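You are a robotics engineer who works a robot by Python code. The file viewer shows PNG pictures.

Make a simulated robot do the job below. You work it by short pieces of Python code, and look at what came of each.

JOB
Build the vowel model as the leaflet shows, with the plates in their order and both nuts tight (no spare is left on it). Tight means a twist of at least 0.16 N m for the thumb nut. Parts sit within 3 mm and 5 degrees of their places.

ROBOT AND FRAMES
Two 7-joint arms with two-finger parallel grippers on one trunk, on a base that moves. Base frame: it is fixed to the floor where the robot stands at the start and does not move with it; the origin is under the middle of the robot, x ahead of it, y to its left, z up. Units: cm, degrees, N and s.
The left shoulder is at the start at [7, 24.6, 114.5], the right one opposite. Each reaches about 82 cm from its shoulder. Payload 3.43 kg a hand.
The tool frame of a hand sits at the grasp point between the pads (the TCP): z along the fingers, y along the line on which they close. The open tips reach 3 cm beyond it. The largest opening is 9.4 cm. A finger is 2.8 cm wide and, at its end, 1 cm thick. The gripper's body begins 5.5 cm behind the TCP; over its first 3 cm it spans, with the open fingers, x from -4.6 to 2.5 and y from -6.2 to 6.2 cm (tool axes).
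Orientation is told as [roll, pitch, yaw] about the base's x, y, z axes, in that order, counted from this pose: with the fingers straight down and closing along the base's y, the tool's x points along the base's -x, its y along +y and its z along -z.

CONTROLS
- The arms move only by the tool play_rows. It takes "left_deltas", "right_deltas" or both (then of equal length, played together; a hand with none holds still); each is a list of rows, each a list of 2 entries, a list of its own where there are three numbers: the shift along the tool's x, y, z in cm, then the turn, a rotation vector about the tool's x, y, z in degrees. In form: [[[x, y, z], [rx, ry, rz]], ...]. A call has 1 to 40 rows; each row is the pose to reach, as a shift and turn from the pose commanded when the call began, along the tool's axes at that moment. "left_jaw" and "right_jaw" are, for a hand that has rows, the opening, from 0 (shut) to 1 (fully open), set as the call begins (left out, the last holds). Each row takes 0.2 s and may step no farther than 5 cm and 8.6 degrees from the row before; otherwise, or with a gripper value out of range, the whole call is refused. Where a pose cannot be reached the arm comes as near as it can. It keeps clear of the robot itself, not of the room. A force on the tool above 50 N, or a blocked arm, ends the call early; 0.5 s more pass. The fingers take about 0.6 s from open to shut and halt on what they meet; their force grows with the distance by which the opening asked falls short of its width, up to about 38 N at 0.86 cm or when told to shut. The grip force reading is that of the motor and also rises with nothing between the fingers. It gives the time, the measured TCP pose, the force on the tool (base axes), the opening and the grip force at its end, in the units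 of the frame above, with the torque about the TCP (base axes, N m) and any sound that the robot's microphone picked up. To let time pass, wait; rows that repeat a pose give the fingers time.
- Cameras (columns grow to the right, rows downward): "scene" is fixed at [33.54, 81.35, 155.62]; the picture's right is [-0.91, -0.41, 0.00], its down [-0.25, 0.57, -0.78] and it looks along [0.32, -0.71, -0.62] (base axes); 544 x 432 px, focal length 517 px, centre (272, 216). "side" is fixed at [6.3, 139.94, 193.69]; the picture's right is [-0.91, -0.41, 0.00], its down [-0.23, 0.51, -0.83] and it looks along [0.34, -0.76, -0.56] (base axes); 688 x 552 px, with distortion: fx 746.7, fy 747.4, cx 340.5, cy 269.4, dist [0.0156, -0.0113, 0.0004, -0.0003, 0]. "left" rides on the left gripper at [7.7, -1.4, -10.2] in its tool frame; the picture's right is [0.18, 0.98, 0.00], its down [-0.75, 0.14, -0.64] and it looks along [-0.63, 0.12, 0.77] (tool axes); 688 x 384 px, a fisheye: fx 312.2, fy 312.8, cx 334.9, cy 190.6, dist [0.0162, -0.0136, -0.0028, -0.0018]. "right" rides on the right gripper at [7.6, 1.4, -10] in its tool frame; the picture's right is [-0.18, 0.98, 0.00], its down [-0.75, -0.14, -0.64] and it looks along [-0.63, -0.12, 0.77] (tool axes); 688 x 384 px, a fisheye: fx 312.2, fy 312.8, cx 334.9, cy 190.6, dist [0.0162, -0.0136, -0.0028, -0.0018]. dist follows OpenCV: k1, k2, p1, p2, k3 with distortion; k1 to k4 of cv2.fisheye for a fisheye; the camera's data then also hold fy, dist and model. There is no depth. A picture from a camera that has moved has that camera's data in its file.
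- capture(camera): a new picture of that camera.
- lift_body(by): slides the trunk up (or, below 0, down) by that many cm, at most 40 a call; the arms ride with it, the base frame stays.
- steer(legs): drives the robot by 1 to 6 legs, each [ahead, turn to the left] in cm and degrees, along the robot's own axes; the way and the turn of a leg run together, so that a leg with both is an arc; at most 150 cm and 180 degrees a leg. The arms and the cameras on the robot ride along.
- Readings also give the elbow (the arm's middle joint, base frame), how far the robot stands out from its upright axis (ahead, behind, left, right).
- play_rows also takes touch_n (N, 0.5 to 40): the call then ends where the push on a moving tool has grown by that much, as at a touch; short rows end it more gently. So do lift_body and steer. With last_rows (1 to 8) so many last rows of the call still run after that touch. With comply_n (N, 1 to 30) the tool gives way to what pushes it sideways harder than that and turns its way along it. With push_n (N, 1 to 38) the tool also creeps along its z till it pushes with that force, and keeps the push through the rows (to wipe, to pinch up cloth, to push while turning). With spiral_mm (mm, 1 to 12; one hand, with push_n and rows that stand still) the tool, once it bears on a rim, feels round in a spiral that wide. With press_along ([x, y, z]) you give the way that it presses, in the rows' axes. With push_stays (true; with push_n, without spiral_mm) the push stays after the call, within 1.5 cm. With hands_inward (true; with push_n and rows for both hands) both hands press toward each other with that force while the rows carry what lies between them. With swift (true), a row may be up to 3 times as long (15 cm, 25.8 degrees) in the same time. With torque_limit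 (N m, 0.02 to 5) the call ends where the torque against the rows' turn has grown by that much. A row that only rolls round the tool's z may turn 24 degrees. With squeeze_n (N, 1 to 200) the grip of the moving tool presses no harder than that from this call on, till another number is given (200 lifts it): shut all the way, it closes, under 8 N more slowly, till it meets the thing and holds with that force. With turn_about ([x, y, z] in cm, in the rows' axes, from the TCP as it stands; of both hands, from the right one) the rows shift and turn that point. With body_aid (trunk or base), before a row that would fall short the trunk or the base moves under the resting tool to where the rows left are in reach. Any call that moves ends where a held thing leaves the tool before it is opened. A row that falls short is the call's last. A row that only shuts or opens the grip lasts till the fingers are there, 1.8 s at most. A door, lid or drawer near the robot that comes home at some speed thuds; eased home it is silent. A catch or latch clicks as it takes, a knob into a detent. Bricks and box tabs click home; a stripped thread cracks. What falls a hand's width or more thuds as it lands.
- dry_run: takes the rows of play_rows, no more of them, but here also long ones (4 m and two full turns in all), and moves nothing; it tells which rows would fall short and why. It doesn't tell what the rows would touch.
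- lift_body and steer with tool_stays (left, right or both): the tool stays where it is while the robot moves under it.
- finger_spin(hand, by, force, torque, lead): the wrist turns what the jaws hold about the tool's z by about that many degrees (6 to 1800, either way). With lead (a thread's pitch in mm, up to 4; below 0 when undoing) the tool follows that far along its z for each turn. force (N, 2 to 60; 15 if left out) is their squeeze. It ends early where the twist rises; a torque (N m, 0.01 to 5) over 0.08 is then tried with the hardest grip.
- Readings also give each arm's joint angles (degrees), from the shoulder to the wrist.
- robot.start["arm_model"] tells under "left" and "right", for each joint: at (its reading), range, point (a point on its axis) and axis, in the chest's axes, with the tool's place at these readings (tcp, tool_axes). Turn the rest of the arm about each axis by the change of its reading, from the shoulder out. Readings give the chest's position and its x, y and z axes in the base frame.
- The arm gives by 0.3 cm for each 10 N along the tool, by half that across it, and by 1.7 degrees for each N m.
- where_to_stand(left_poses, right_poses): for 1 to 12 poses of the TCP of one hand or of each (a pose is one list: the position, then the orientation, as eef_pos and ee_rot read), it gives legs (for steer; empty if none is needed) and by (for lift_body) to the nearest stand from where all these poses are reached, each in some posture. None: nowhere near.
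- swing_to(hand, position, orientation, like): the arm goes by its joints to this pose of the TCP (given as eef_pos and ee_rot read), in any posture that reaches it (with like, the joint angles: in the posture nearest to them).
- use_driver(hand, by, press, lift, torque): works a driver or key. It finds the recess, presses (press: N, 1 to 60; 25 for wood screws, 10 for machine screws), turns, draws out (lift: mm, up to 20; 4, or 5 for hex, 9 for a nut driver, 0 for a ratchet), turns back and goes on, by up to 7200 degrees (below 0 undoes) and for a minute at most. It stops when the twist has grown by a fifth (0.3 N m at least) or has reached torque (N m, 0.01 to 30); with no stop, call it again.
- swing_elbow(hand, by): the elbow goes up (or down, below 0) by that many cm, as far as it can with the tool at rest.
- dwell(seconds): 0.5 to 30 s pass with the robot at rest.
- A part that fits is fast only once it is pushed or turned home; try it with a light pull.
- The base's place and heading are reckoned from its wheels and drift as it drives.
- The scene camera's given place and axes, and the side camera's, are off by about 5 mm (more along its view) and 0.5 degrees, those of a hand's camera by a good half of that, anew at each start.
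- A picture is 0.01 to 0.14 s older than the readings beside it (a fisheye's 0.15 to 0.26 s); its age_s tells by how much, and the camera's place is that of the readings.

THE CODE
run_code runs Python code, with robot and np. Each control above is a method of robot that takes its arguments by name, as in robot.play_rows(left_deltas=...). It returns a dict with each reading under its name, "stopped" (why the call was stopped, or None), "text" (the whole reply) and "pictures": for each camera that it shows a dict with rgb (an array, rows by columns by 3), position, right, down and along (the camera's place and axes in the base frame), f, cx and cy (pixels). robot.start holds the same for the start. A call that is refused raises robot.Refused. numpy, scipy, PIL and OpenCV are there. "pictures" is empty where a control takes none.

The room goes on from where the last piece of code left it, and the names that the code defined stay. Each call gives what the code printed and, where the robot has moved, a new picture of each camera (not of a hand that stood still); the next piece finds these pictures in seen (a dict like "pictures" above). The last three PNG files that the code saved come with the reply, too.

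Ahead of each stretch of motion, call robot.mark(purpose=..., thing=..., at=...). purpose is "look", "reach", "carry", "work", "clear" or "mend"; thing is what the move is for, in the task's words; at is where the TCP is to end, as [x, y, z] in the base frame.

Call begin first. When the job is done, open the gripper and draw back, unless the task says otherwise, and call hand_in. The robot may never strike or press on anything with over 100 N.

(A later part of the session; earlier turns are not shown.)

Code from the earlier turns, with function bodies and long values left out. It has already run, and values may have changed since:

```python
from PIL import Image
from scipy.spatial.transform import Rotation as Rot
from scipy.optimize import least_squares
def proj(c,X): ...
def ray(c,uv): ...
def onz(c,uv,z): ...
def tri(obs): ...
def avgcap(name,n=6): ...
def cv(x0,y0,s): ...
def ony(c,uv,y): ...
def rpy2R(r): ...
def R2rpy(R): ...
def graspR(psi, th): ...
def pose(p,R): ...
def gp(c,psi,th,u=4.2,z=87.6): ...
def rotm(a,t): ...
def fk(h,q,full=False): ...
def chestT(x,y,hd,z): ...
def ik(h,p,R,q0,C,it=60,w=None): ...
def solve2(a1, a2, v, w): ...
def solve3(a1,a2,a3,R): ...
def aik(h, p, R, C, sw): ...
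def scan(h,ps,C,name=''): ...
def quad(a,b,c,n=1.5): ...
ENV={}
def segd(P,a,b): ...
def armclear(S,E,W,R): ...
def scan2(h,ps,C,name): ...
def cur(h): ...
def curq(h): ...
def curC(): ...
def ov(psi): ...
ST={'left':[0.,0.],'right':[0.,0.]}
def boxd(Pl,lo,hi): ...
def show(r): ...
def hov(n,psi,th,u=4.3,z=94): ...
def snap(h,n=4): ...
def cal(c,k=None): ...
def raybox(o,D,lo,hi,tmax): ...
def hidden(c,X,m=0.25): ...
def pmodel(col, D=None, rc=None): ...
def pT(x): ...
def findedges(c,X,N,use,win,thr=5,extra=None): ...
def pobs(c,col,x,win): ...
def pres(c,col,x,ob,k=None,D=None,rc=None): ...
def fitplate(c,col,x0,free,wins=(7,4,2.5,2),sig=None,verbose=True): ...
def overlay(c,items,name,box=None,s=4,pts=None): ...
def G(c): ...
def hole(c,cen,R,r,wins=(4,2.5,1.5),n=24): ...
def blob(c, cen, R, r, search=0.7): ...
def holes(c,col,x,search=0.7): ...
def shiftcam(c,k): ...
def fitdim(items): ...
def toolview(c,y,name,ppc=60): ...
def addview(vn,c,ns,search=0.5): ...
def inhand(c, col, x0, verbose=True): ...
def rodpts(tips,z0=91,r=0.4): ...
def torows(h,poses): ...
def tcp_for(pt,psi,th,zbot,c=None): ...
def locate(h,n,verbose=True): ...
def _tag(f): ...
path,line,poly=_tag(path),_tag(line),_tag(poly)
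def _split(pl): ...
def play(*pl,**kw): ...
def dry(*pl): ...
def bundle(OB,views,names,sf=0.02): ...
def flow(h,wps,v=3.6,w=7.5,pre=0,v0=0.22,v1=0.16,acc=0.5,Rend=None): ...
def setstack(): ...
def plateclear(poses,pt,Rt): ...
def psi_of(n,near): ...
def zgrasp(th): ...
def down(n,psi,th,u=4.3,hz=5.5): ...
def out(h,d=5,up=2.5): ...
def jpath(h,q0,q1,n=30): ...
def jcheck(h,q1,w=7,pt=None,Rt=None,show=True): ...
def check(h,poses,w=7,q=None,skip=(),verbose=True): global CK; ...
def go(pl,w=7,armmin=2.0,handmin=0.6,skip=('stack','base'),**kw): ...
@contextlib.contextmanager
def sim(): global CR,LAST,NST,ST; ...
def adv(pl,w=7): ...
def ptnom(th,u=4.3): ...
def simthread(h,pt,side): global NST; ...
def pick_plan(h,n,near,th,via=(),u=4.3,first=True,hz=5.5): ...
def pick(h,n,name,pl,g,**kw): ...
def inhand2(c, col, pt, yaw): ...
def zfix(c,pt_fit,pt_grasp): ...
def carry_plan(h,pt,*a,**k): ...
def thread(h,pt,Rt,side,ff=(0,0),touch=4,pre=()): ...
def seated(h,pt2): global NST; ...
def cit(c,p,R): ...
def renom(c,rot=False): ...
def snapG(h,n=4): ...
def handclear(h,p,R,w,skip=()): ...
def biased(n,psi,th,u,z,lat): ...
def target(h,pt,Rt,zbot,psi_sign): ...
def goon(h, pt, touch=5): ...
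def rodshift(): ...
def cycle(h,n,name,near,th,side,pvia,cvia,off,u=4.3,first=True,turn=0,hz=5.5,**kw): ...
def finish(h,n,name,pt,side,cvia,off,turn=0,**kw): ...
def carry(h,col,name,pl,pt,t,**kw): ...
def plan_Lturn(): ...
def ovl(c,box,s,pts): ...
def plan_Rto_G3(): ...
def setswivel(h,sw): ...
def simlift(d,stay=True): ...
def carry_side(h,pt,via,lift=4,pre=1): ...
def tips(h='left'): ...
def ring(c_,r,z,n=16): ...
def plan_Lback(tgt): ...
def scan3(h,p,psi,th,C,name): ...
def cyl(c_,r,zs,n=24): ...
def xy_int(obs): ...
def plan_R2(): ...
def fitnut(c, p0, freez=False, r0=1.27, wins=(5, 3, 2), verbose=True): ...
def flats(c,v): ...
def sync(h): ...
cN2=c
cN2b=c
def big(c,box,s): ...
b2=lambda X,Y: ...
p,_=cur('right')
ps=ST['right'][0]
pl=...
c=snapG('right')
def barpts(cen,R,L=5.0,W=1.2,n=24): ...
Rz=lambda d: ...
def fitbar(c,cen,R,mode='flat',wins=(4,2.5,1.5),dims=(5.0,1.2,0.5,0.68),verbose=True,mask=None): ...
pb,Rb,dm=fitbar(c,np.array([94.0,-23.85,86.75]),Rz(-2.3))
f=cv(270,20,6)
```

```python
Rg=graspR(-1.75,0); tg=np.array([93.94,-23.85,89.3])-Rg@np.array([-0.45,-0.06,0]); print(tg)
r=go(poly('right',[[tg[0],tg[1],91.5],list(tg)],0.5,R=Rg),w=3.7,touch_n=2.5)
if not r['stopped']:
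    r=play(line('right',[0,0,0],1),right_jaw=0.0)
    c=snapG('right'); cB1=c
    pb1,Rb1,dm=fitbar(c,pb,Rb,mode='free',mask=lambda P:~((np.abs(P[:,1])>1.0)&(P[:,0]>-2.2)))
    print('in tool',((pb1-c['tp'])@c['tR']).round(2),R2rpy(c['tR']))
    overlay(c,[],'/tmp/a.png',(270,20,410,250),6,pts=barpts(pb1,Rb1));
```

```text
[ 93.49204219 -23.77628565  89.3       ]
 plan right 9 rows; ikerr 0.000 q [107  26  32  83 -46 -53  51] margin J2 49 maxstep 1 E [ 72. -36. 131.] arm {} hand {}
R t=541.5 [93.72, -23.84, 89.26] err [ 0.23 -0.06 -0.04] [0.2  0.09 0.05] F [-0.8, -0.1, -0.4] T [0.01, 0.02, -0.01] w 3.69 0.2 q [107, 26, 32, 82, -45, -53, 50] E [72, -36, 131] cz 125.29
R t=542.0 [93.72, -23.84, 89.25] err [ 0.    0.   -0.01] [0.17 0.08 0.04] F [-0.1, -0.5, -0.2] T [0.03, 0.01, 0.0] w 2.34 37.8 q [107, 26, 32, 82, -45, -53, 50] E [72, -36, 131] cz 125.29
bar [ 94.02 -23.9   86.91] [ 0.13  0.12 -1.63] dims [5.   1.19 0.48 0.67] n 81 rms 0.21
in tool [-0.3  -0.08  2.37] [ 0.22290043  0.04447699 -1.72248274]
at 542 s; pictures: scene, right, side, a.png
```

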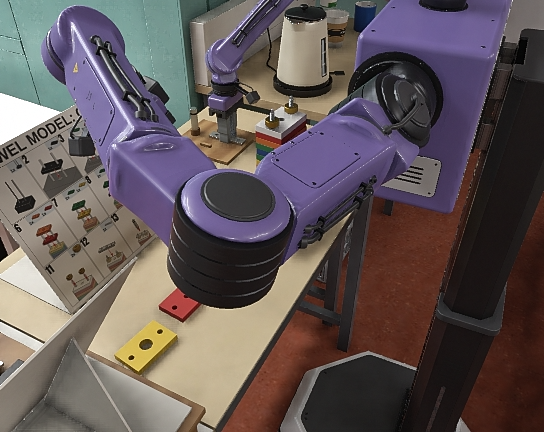

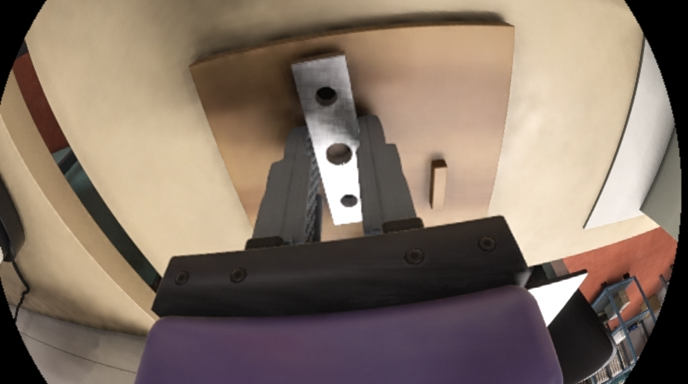

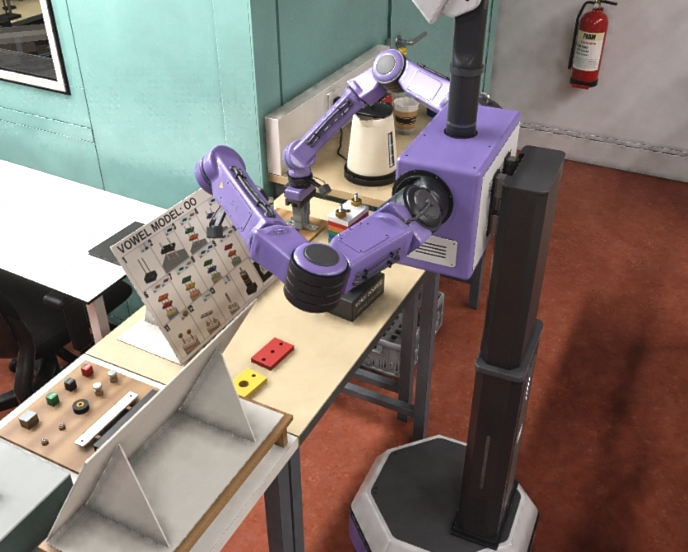

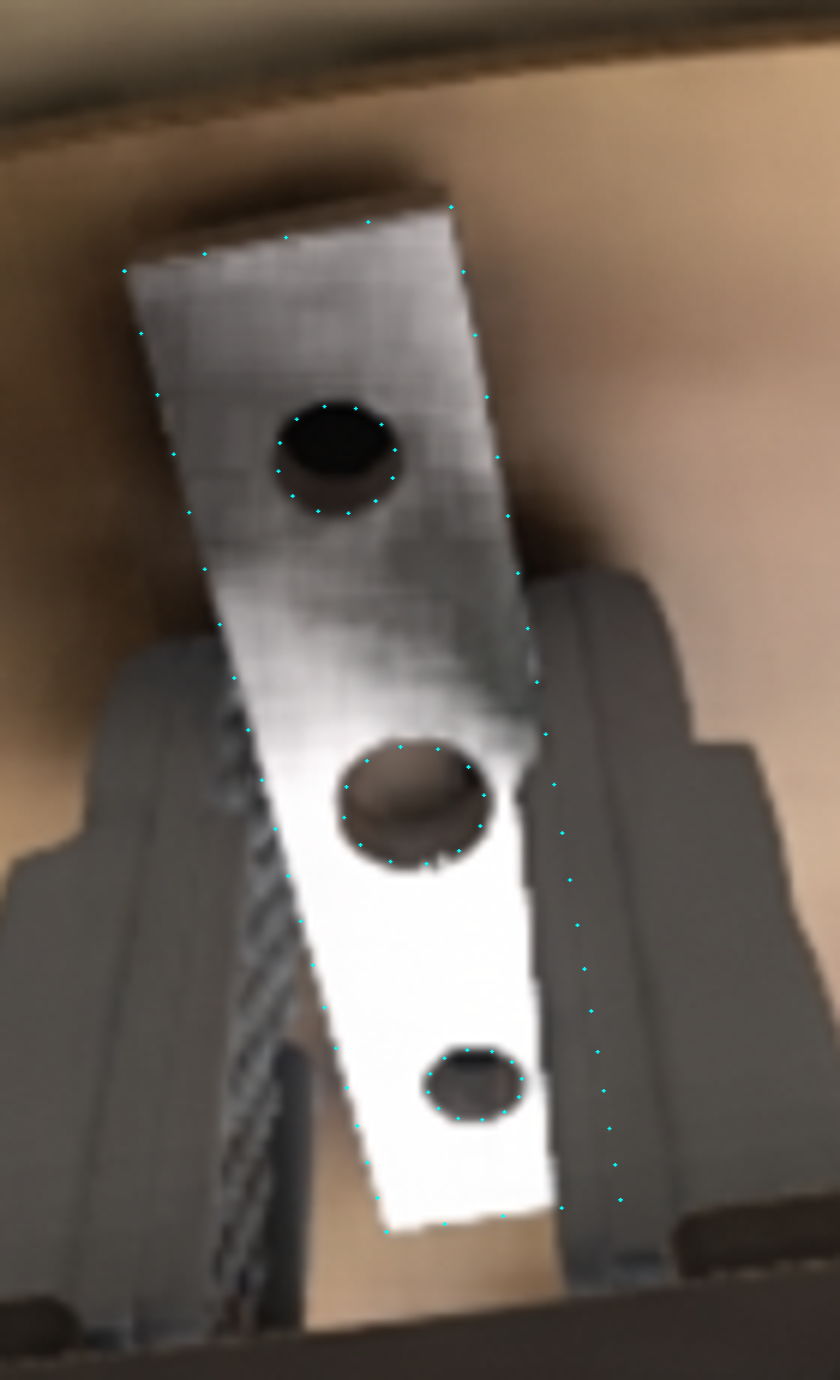

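```python
ptB=(pb1-c['tp'])@c['tR']; RtB=c['tR'].T@Rb1; print(ptB,Rot.from_matrix(RtB@np.diag([-1,1,-1])).as_euler('xyz',degrees=True))
p,_=cur('right'); ps=ST['right'][0]
Rg=graspR(80.7,0); tg=np.array([67.62,2.42,0])-Rg@np.array([ptB[0],ptB[1],0]); tg[2]=118.2; print(tg)
pl=flow('right',[[p[0]-0.1,p[1],93.0,ps,0],[89,-20.5,106,12,0],[78,-9,117.6,50,0],[70.5,-0.3,119.6,75,0],[tg[0],tg[1],118.9,80.7,0],[tg[0],tg[1],118.2,80.7,0]],v=3.3)
from scipy.spatial import cKDTree
B=np.array([[x,y,3.2] for x in np.linspace(-5.3,4.7,11) for y in (-1.3,0,1.1)])
for n in ('rods','stack','tube','leaflet'):
    T=cKDTree(ENV[n]); print(n,min(T.query(B@R.T+q)[0].min() for q,R in pl[0][:-3]).round(1),end='; ')
robot.mark(purpose='carry',thing='metal bar',at=[round(tg[0],1),round(tg[1],1),115.0])
r=go(pl,w=2.4)
c=snapG('right'); cB2=c; print(c['tp'],R2rpy(c['tR']),c['gap'])
pb2,Rb2,dm=fitbar(c,c['tp']+c['tR']@ptB,c['tR']@RtB,mode='free',mask=lambda P:~((np.abs(P[:,1])>1.0)&(P[:,0]>-2.2)))
print('in tool',((pb2-c['tp'])@c['tR']).round(2))
Image.fromarray(big(c,(260,20,420,250),6)).save('/tmp/a.png')
```

```text
[-0.30055062 -0.07725045  2.3714279 ] [ 0.08854057  0.07130042 -0.09076434]
[ 67.49519482   2.13588387 118.2       ]
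rods 3.0; stack 6.0; tube 3.3; leaflet 14.3;  plan right 20 rows; ikerr 0.000 q [143  15  72 120 -20 -81  29] margin J4 24 maxstep 5 E [ 64. -30. 148.] arm {} hand {'rods': 2.5}
R t=546.6 [67.45, 1.94, 118.15] err [-0.05 -0.2  -0.05] [-0.2   0.03 -0.  ] F [-0.8, 0.5, -0.8] T [-0.01, 0.0, 0.02] w 2.34 37.9 q [143, 15, 72, 120, -20, -81, 29] E [64, -30, 148] cz 125.36
[ 67.40812679   1.92442112 118.15555511] [ 0.06233353  0.20685165 80.67588642] [-0.08 -0.03  0.01]
bar [ 67.57   2.28 115.61] [-0.08 -0.6  80.27] dims [4.97 1.18 0.49 0.66] n 79 rms 0.57
in tool [-0.38 -0.11  2.54]
at 547 s; pictures: scene, right, side, a.png
```

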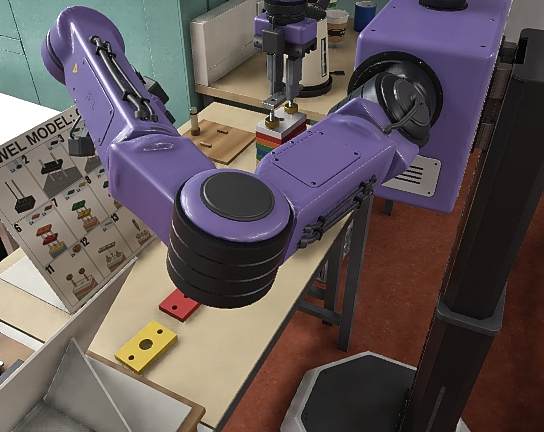

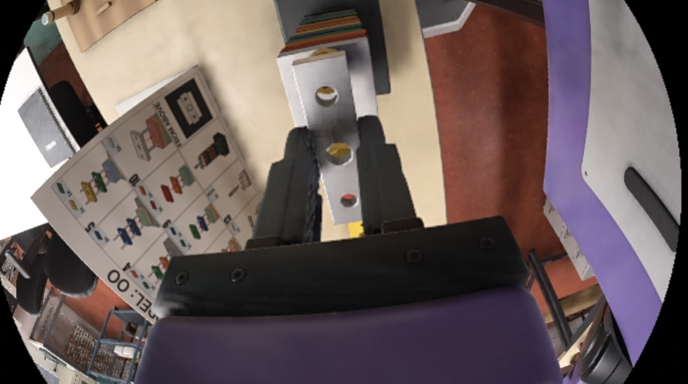

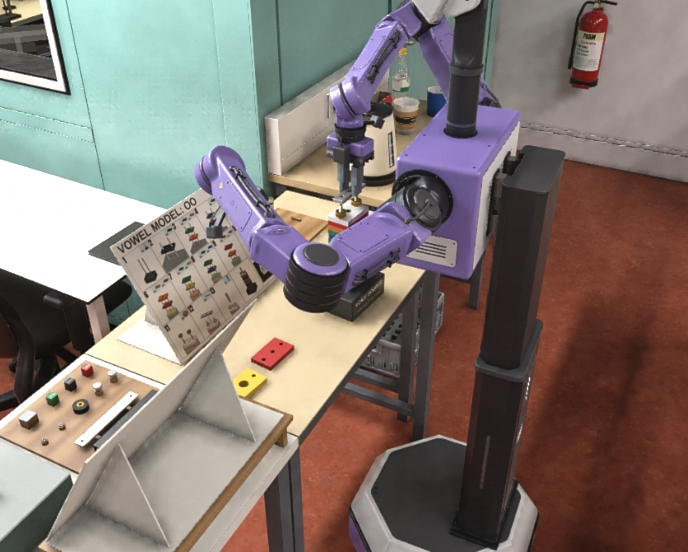

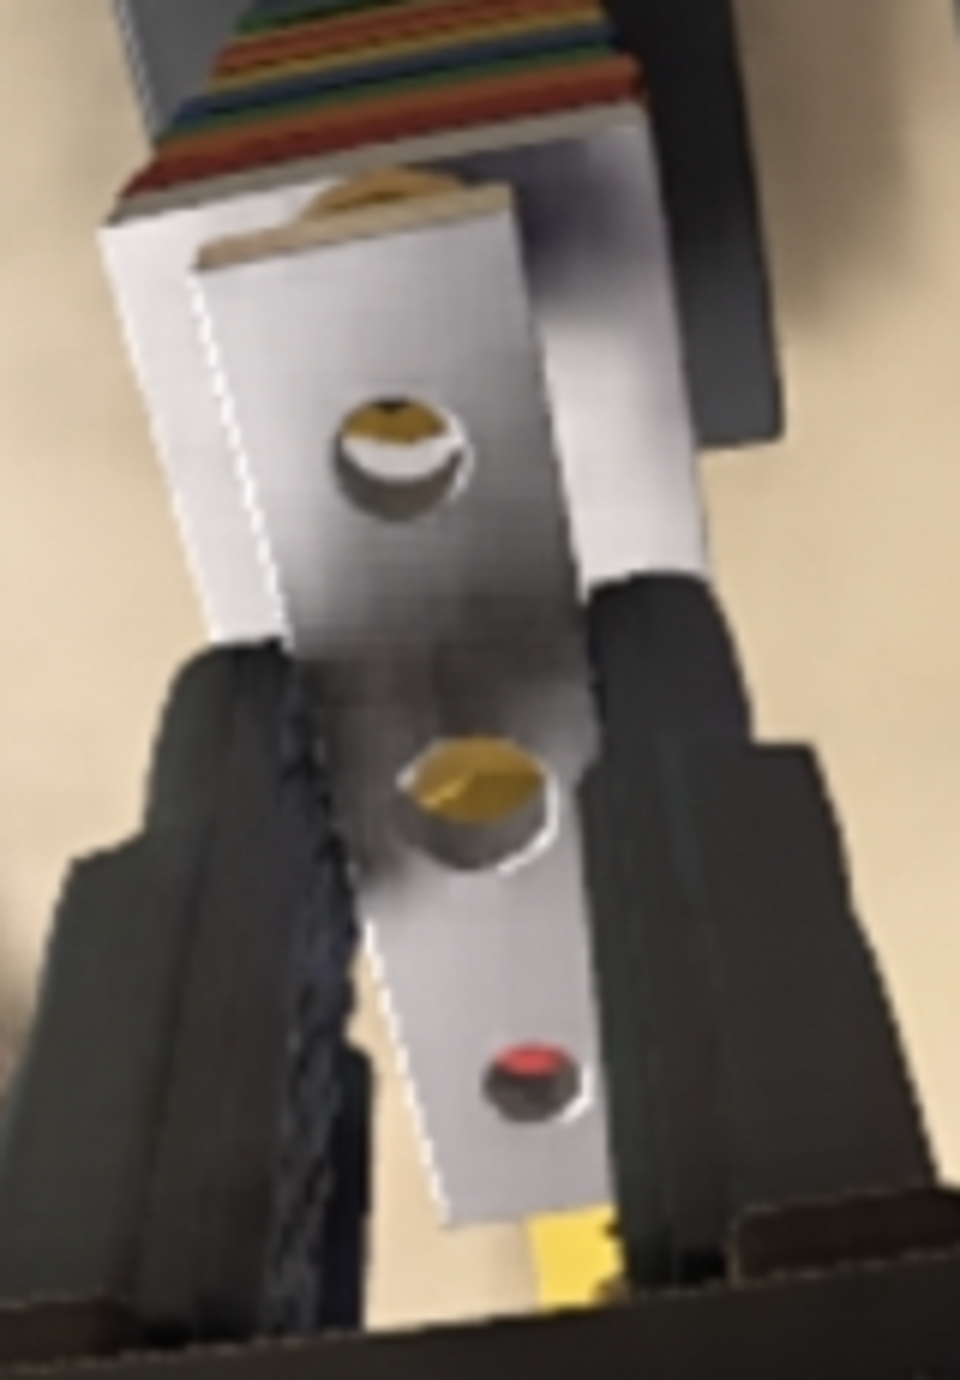

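```python
a=np.arange(24)*2*np.pi/24; D=np.c_[np.cos(a),np.sin(a),0*a]
NR=np.array([67.12,-0.73,111.83]); NL=np.array([68.13,5.53,111.83])
P=np.vstack([NR+D*1.27,NL+D*1.27,NR+[0,0,2.0]+D[::2]*0.18,NL+[0,0,2.0]+D[::2]*0.18])
Rp=Rz(80.7); W=np.array([[sx*4.5,sy*2.75,0] for sx in(1,-1) for sy in (1,-1)])
overlay(c,[],'/tmp/a.png',(270,35,380,175),10,pts=P);
f=cv(260,20,6)
print('corners',onz(cal(c),f(103,230),110.45),onz(cal(c),f(648,126),110.45))
# same corners from the earlier close view
f2=cv(290,95,8); 
```

```text
(c_, r, z, n=16)
corners [[ 69.79094934  -2.44772447 110.45      ]] [[ 64.32394591  -1.54643221 110.45      ]]
at 547 s; pictures: a.png
```

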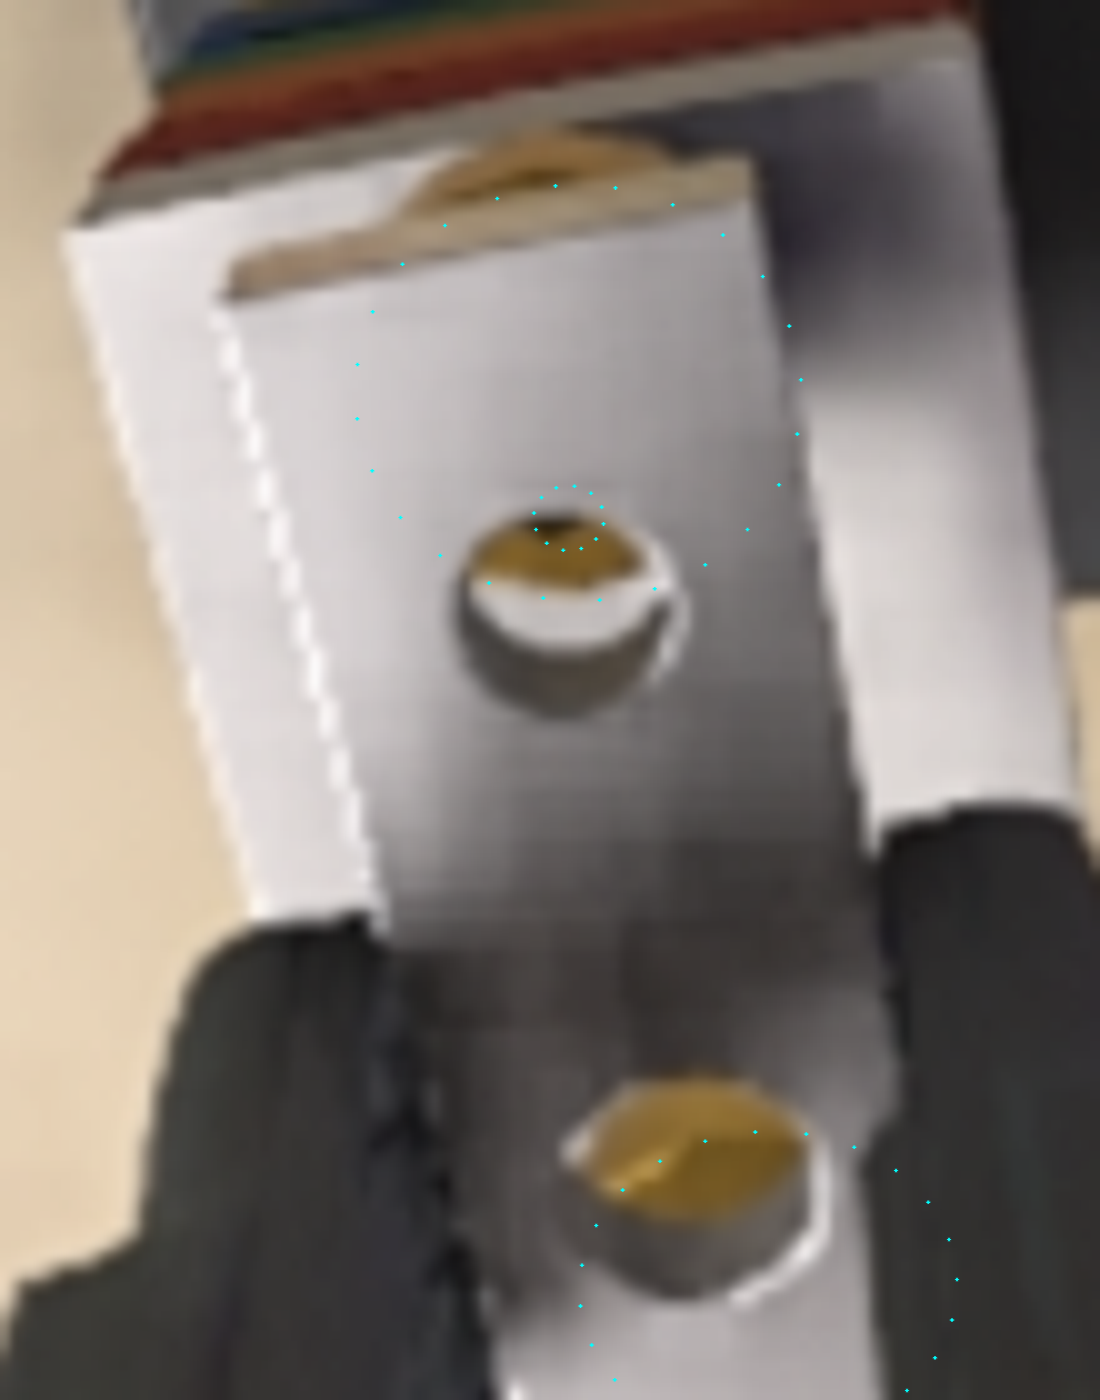

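```python
Rg=graspR(80.8,0); tg=np.array([67.66,2.38,0])-Rg@np.array([ptB[0],ptB[1],0]); print(tg)
r=go(poly('right',[[tg[0],tg[1],117.5],[tg[0],tg[1],114.6]],0.35,R=Rg),w=2.4,touch_n=3,handmin=0.0)
c=snapG('right'); cB3=c; print(c['tp'],R2rpy(c['tR']),c['gap'])
Image.fromarray(big(c,(260,20,420,250),6)).save('/tmp/a.png')
cl=snapG('left'); Image.fromarray(big(cl,(275,185,350,250),12)).save('/tmp/b.png')
```

```text
[67.53569089  2.09566648  0.        ]
 plan right 11 rows; ikerr 0.000 q [140  13  70 122 -27 -75  29] margin J4 22 maxstep 1 E [ 65. -29. 147.] arm {} hand {'rods': 1.9, 'stack': 1.2}
R t=549.3 [67.41, 2.11, 115.09] err [-0.13  0.01  0.49] [-0.2   0.03 -0.1 ] F [-0.3, 0.1, 1.6] T [0.03, 0.03, -0.01] w 2.34 38.3 q [141, 14, 70, 122, -25, -76, 29] E [64, -29, 147] cz 125.35
   ! ["stopped in row 11 (right hand): the force on the tool changed by as much as was asked; the commanded pose now lies on the row's line, as far along as the tool got"]
[ 67.45922114   2.09853093 115.19751407] [ 0.08216613  0.17354871 80.71810251] [ 0.1  -0.02  0.22]
at 549 s; pictures: scene, right, side, a.png, b.png
```

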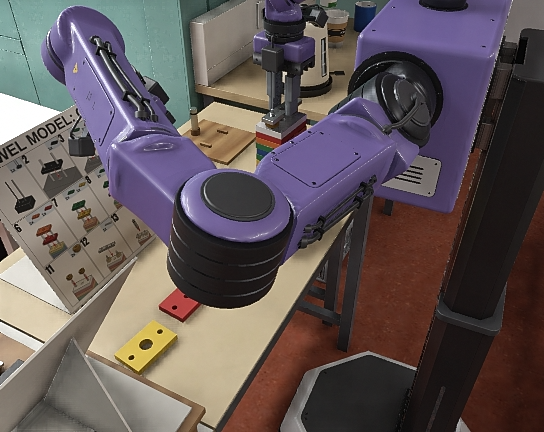

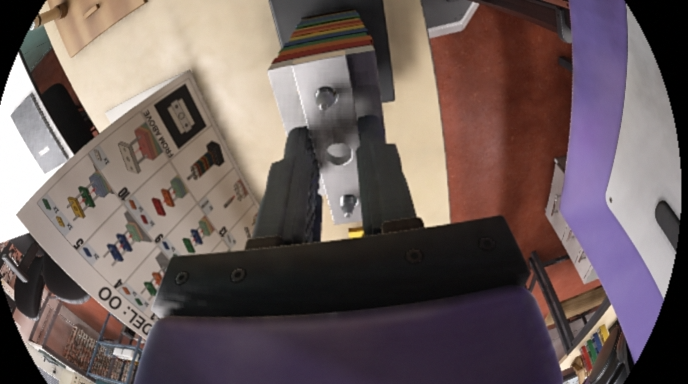

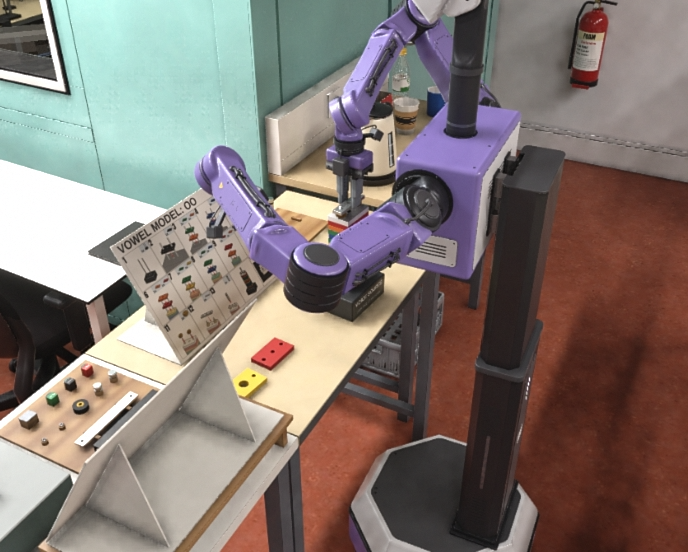

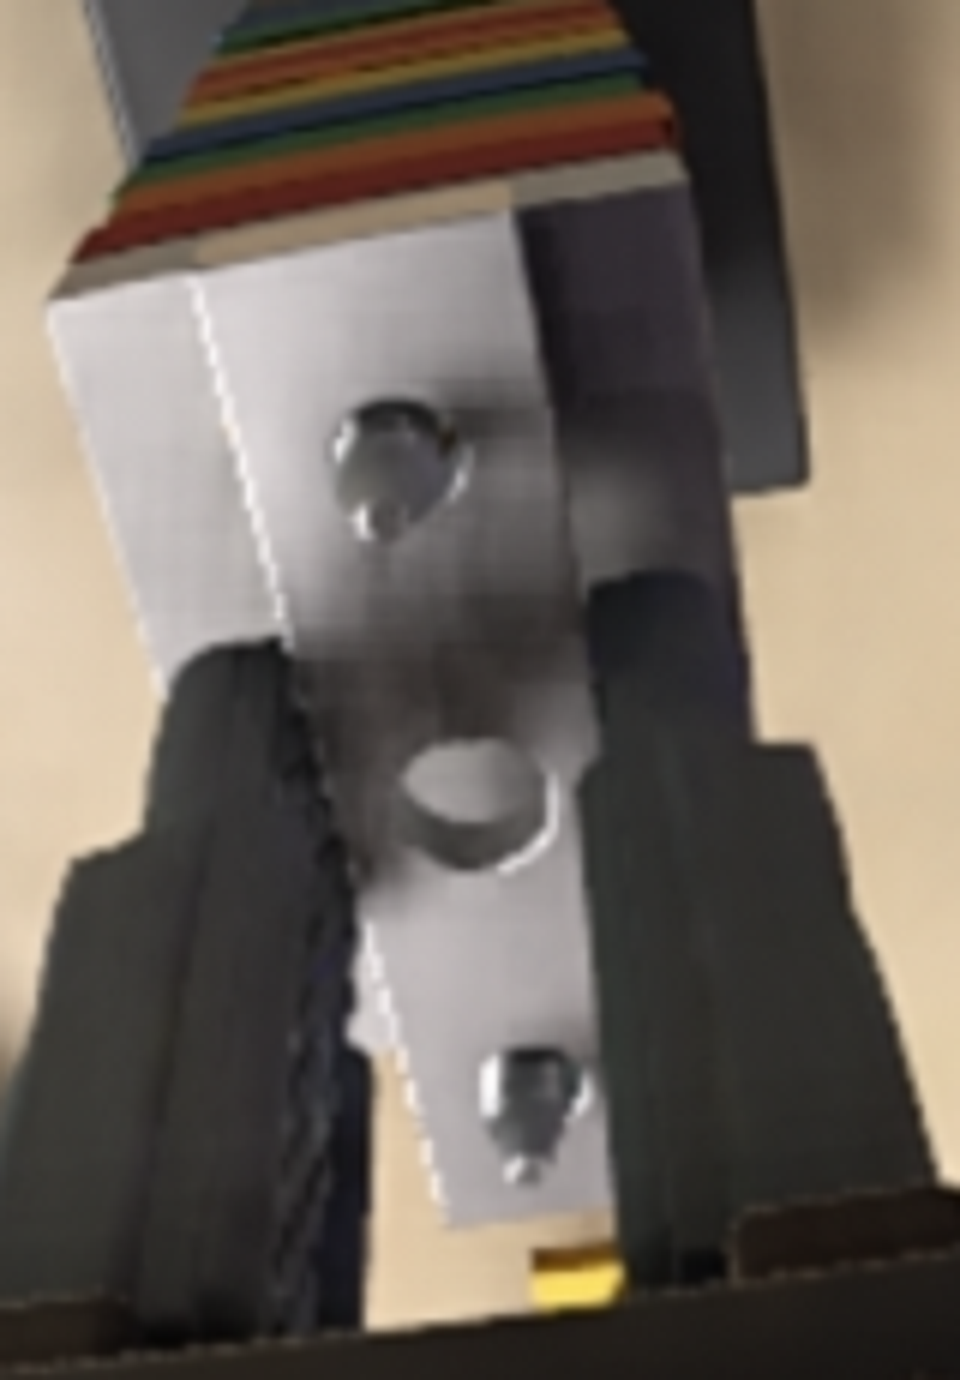

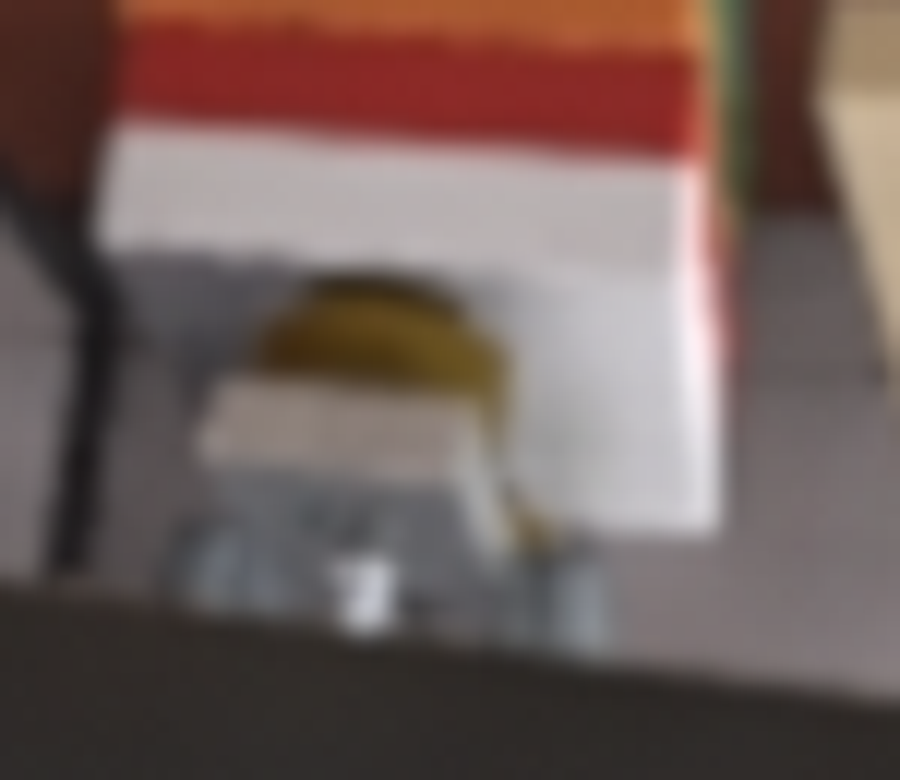

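```python
HB=c['tp']+c['tR']@ptB; print('bar top centre',HB)
ENV['bar']=np.array([HB+Rz(80.7)@[x,y,0] for x in np.linspace(-5,5,21) for y in (-1.1,0,1.1)])
p,_=cur('right')
for pe in (80.7,60,40):
  with sim():
    adv(flow('right',[[p[0],p[1],118.3,80.7,0]],pre=1,v1=0.5),3.9)
    pl=flow('right',[[70.5,-0.2,119.6,80.7,0],[82,-9,117,80.7+(pe-80.7)*0.3,0],[97,-19.5,106.5,80.7+(pe-80.7)*0.9,0],[103.15,-23.35,100,pe,0],[103.15,-23.35,98.0,pe,0]],v0=0.4)
    adv(pl,3.9); adv(flow('right',[[103.15,-23.35,93.0,pe,0]]),3.9)
```

```text
bar top centre [ 67.57942137   2.37614434 112.82507834]
 plan right 4 rows; ikerr 0.000 q [143  15  72 120 -20 -80  29] margin J4 22 maxstep 2 E [ 63. -30. 148.] arm {} hand {'rods': 2.5, 'stack': 1.8, 'bar': 0.8}
 plan right 18 rows; ikerr 0.000 q [ 97  24  58  55 -43 -84 -32] margin J4 25 maxstep 9 E [ 73. -34. 127.] arm {} hand {'rods': 2.5, 'tube': 1.8, 'bar': 3.2}
 plan right 5 rows; ikerr 0.000 q [ 91  22  58  50 -45 -79 -35] margin J2 45 maxstep 2 E [ 73. -33. 124.] arm {'tube': 6.7} hand {'tube': 1.1}
 plan right 4 rows; ikerr 0.000 q [143  15  72 120 -20 -80  29] margin J4 22 maxstep 2 E [ 63. -30. 148.] arm {} hand {'rods': 2.5, 'stack': 1.8, 'bar': 0.8}
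 plan right 18 rows; ikerr 0.000 q [ 99  23  53  55 -39 -81 -13] margin J4 25 maxstep 9 E [ 73. -34. 128.] arm {} hand {'rods': 2.5, 'tube': 1.8, 'bar': 3.2}
 plan right 5 rows; ikerr 0.000 q [ 93  20  53  50 -41 -77 -16] margin J2 43 maxstep 2 E [ 74. -33. 125.] arm {'tube': 6.7} hand {'tube': 1.0}
 plan right 4 rows; ikerr 0.000 q [143  15  72 120 -20 -80  29] margin J4 22 maxstep 2 E [ 63. -30. 148.] arm {} hand {'rods': 2.5, 'stack': 1.8, 'bar': 0.8}
 plan right 18 rows; ikerr 0.000 q [101  21  48  55 -35 -79   5] margin J4 25 maxstep 9 E [ 73. -33. 129.] arm {} hand {'rods': 2.5, 'tube': 1.8, 'bar': 3.2}
 plan right 5 rows; ikerr 0.000 q [ 95  19  48  50 -37 -75   2] margin J2 42 maxstep 2 E [ 74. -32. 126.] arm {'tube': 6.7} hand {'tube': 1.1}
at 549 s; pictures: none, as the robot has not moved
```

```python
p,_=cur('right')
robot.mark(purpose='clear',thing='metal bar',at=[round(p[0],1),round(p[1],1),118.3])
pl=flow('right',[[p[0],p[1],118.3,80.7,0]],pre=1,v1=0.5)
r=go(pl,w=3.9,right_jaw=0.42,handmin=0.3)
c=snapG('right'); cB4=c; print(c['tp'],R2rpy(c['tR']))
Image.fromarray(big(c,(260,20,420,250),6)).save('/tmp/a.png')
robot.mark(purpose='reach',thing='tube',at=[103.2,-23.3,93.0])
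pl=flow('right',[[70.5,-0.2,119.6,80.7,0],[82,-9,117,80.7,0],[97,-19.5,106.5,80.7,0],[103.15,-23.35,100,80.7,0],[103.15,-23.35,98.0,80.7,0]],v0=0.4)
r=go(pl,w=3.9)
c=snapG('right'); cU0=c; print(c['tp'],R2rpy(c['tR']))
TB=np.array([103.15,-23.35,0])
overlay(c,[],'/tmp/b.png',(290,20,400,170),8,pts=np.vstack([TB+[0,0,93.6]+D*0.9,TB+[0,0,87.5]+D*1.25]));
```

```text
plan right 4 rows; ikerr 0.000 q [143  15  72 120 -20 -80  29] margin J4 22 maxstep 2 E [ 63. -30. 148.] arm {} hand {'rods': 2.5, 'stack': 1.8, 'bar': 0.8}
R t=551.0 [67.51, 2.01, 118.26] err [ 0.05 -0.09 -0.04] [-0.11 -0.08  0.  ] F [-0.1, 0.6, 0.0] T [-0.01, -0.01, -0.01] w 3.94 0.0 q [144, 15, 72, 120, -20, -80, 28] E [63, -29, 148] cz 125.36
[ 67.43451243   2.07952679 118.28822432] [ 0.03607928  0.09563649 80.714589  ]
 plan right 18 rows; ikerr 0.000 q [ 97  24  57  55 -42 -83 -32] margin J4 25 maxstep 9 E [ 73. -34. 127.] arm {} hand {'rods': 2.5, 'tube': 1.8, 'bar': 3.2}
R t=555.0 [103.36, -23.18, 98.11] err [0.21 0.17 0.11] [0.11 0.08 0.1 ] F [0.6, 0.6, 0.6] T [0.0, 0.05, 0.02] w 3.94 0.1 q [97, 23, 58, 54, -42, -84, -32] E [73, -34, 127] cz 125.33
[103.37791883 -23.12233285  98.1097137 ] [ 0.11202648 -0.09146867 80.75679634]
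at 555 s; pictures: scene, right, side, a.png, b.png
```

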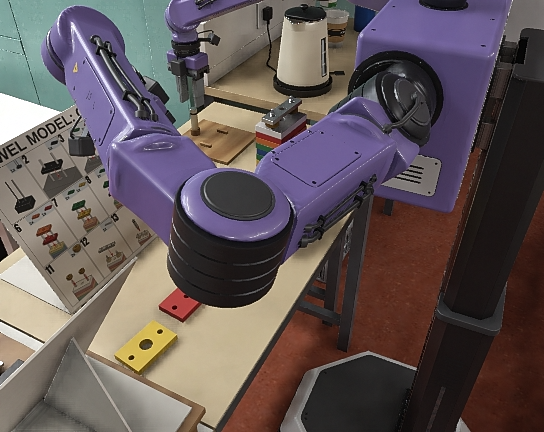

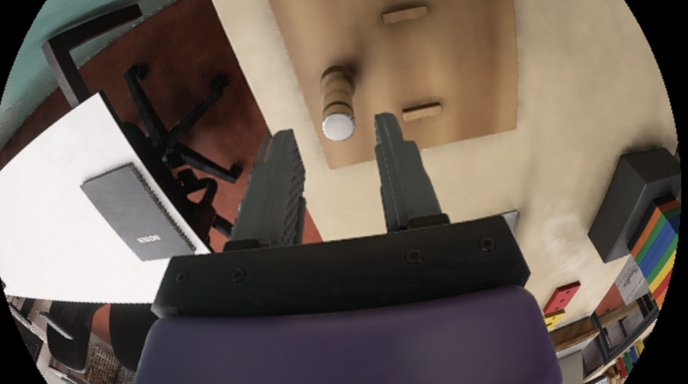

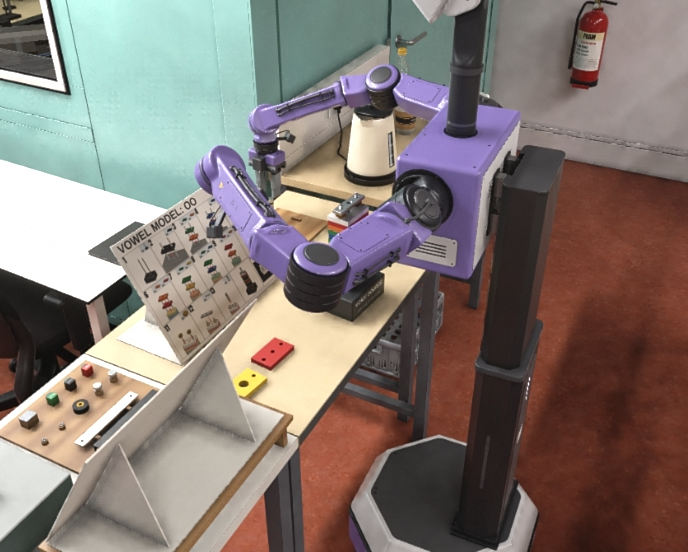

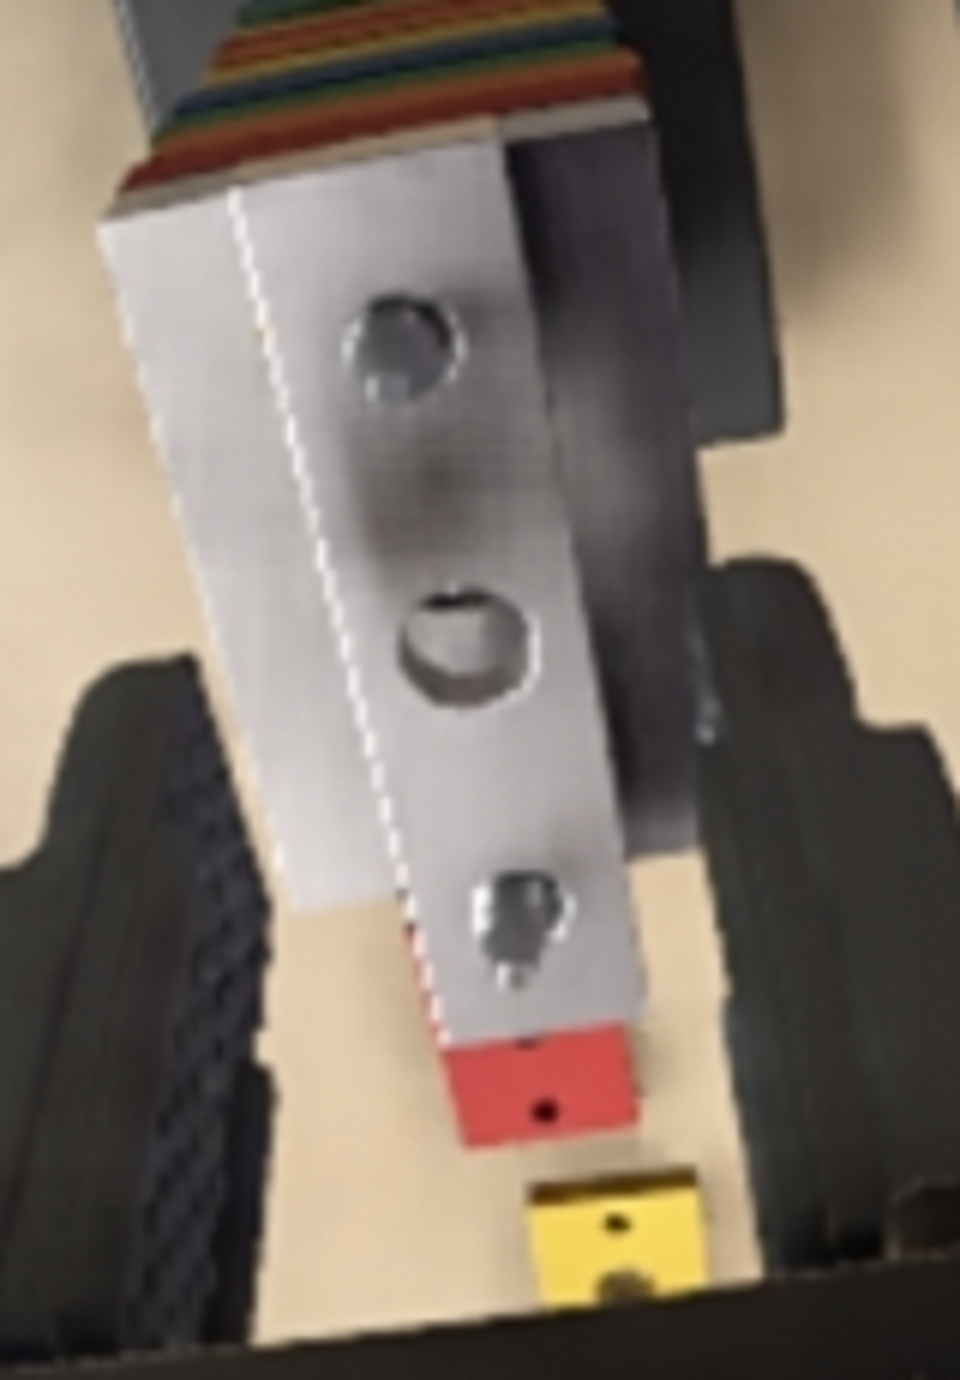

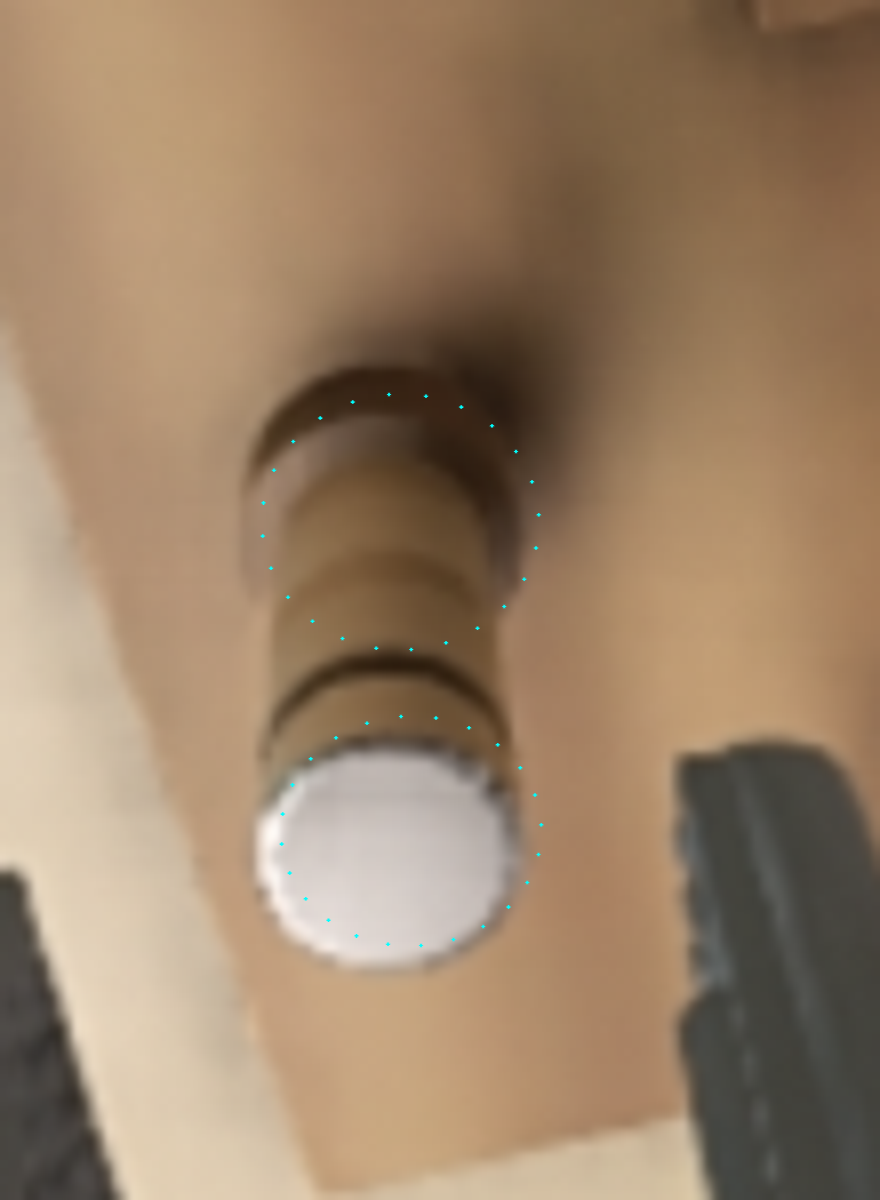

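```python
f=cv(290,20,8); ut=f(387,858)
print(onz(cal(c),ut,93.6),onz(cal(c),f(383,540),87.5))
def fitcirc(c,p0,r0,wins=(4,2.5,1.5),n=32,use=None):
    a=np.arange(n)*2*np.pi/n; D=np.c_[np.cos(a),np.sin(a),0*a]; cc=cal(c); v=np.r_[p0[:2],r0]
    for win in wins:
        ok,q,nn=findedges(c,np.r_[v[:2],p0[2]]+D*v[2],D,np.ones(n,bool) if use is None else use(D),win,thr=4)
        s=least_squares(lambda u:((proj(cc,(np.r_[u[:2],p0[2]]+D*u[2])[ok])-q[ok])*nn[ok]).sum(1),v,loss='soft_l1',f_scale=0.3); v=s.x
    return v,ok.sum(),np.sqrt(np.mean(s.fun**2))
v,n_,e=fitcirc(c,np.ravel(onz(cal(c),ut,93.6)),0.9); print(v,n_,e)
v2,n_,e=fitcirc(cN2,np.array([103.15,-23.35,93.6]),0.9); print(v2,n_,e)
print(tri([(cal(c),proj(cal(c),np.array([[*v[:2],93.6]]))[0]),(cal(cN2),proj(cal(cN2),np.array([[*v2[:2],93.6]]))[0])]))
Image.fromarray(np.hstack([big(cN2,(405,70,535,230),5),big(cN2b,(405,80,535,240),5)])).save('/tmp/a.png')
```

```text
[[103.37253642 -23.22839326  93.6       ]] [[103.3498105  -23.26179313  87.5       ]]
[103.41276064 -23.22707813   0.85296338] 32 0.23264353601759158
[103.30525543 -23.09319384   0.91421045] 21 0.19127464104411743
(array([103.45442661, -23.08194834,  93.42603547]), [array([0.2, 0.9]), array([-1.2, -0.2])])
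at 555 s; pictures: a.png
```

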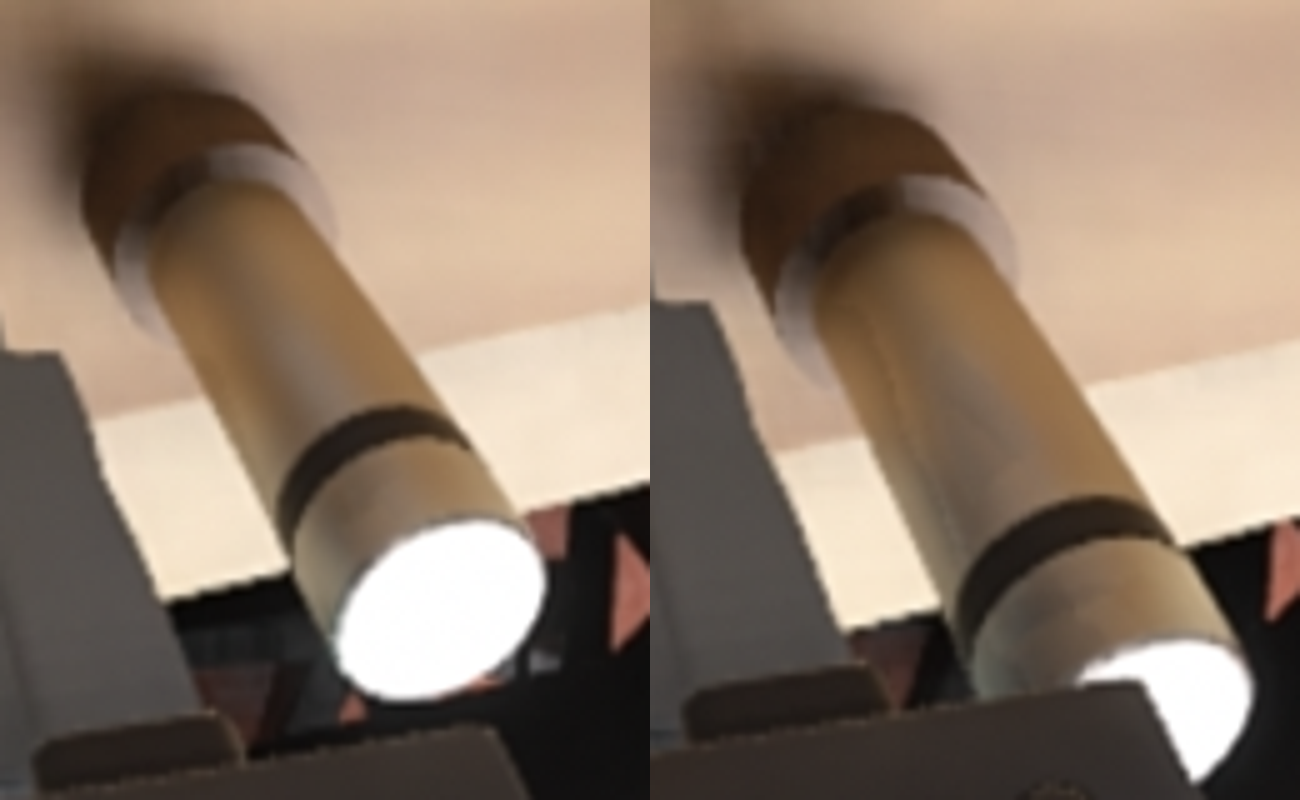

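```python
Rg=graspR(80.7,0); tg=np.array([103.39,-23.18,93.4])-Rg@np.array([0,-0.07,0]); print(tg)
r=go(poly('right',[[tg[0],tg[1],96.5],list(tg)],0.8,R=Rg),w=3.9,handmin=0.5)
c=snapG('right'); cU1=c; print(c['tp'],R2rpy(c['tR']))
v,n_,e=fitcirc(c,np.array([103.4,-23.17,93.5]),0.87); print(v,n_,e,'in tool',((np.r_[v[:2],93.5]-c['tp'])@c['tR']).round(2))
overlay(c,[],'/tmp/b.png',(285,70,395,220),8,pts=np.vstack([np.r_[v[:2],93.5]+D*v[2],np.r_[v[:2],87.5]+D*1.25]));
```

```text
[103.3209201  -23.16868773  93.4       ]
 plan right 7 rows; ikerr 0.000 q [ 91  21  57  50 -44 -79 -35] margin J2 44 maxstep 1 E [ 74. -33. 124.] arm {} hand {'tube': 0.9}
R t=556.8 [103.24, -23.08, 93.35] err [-0.08  0.09 -0.05] [ 0.1  -0.02  0.1 ] F [-0.6, 0.7, 0.6] T [-0.01, 0.0, -0.01] w 3.94 0.0 q [92, 21, 56, 50, -44, -78, -36] E [74, -33, 124] cz 125.33
[103.18272965 -23.10616414  93.33811736] [-0.03764381 -0.11528902 80.8104276 ]
[103.32320572 -23.0196725    0.85893315] 32 0.1533447080097541 in tool [-0.11 -0.12 -0.16]
at 557 s; pictures: scene, right, side, b.png
```

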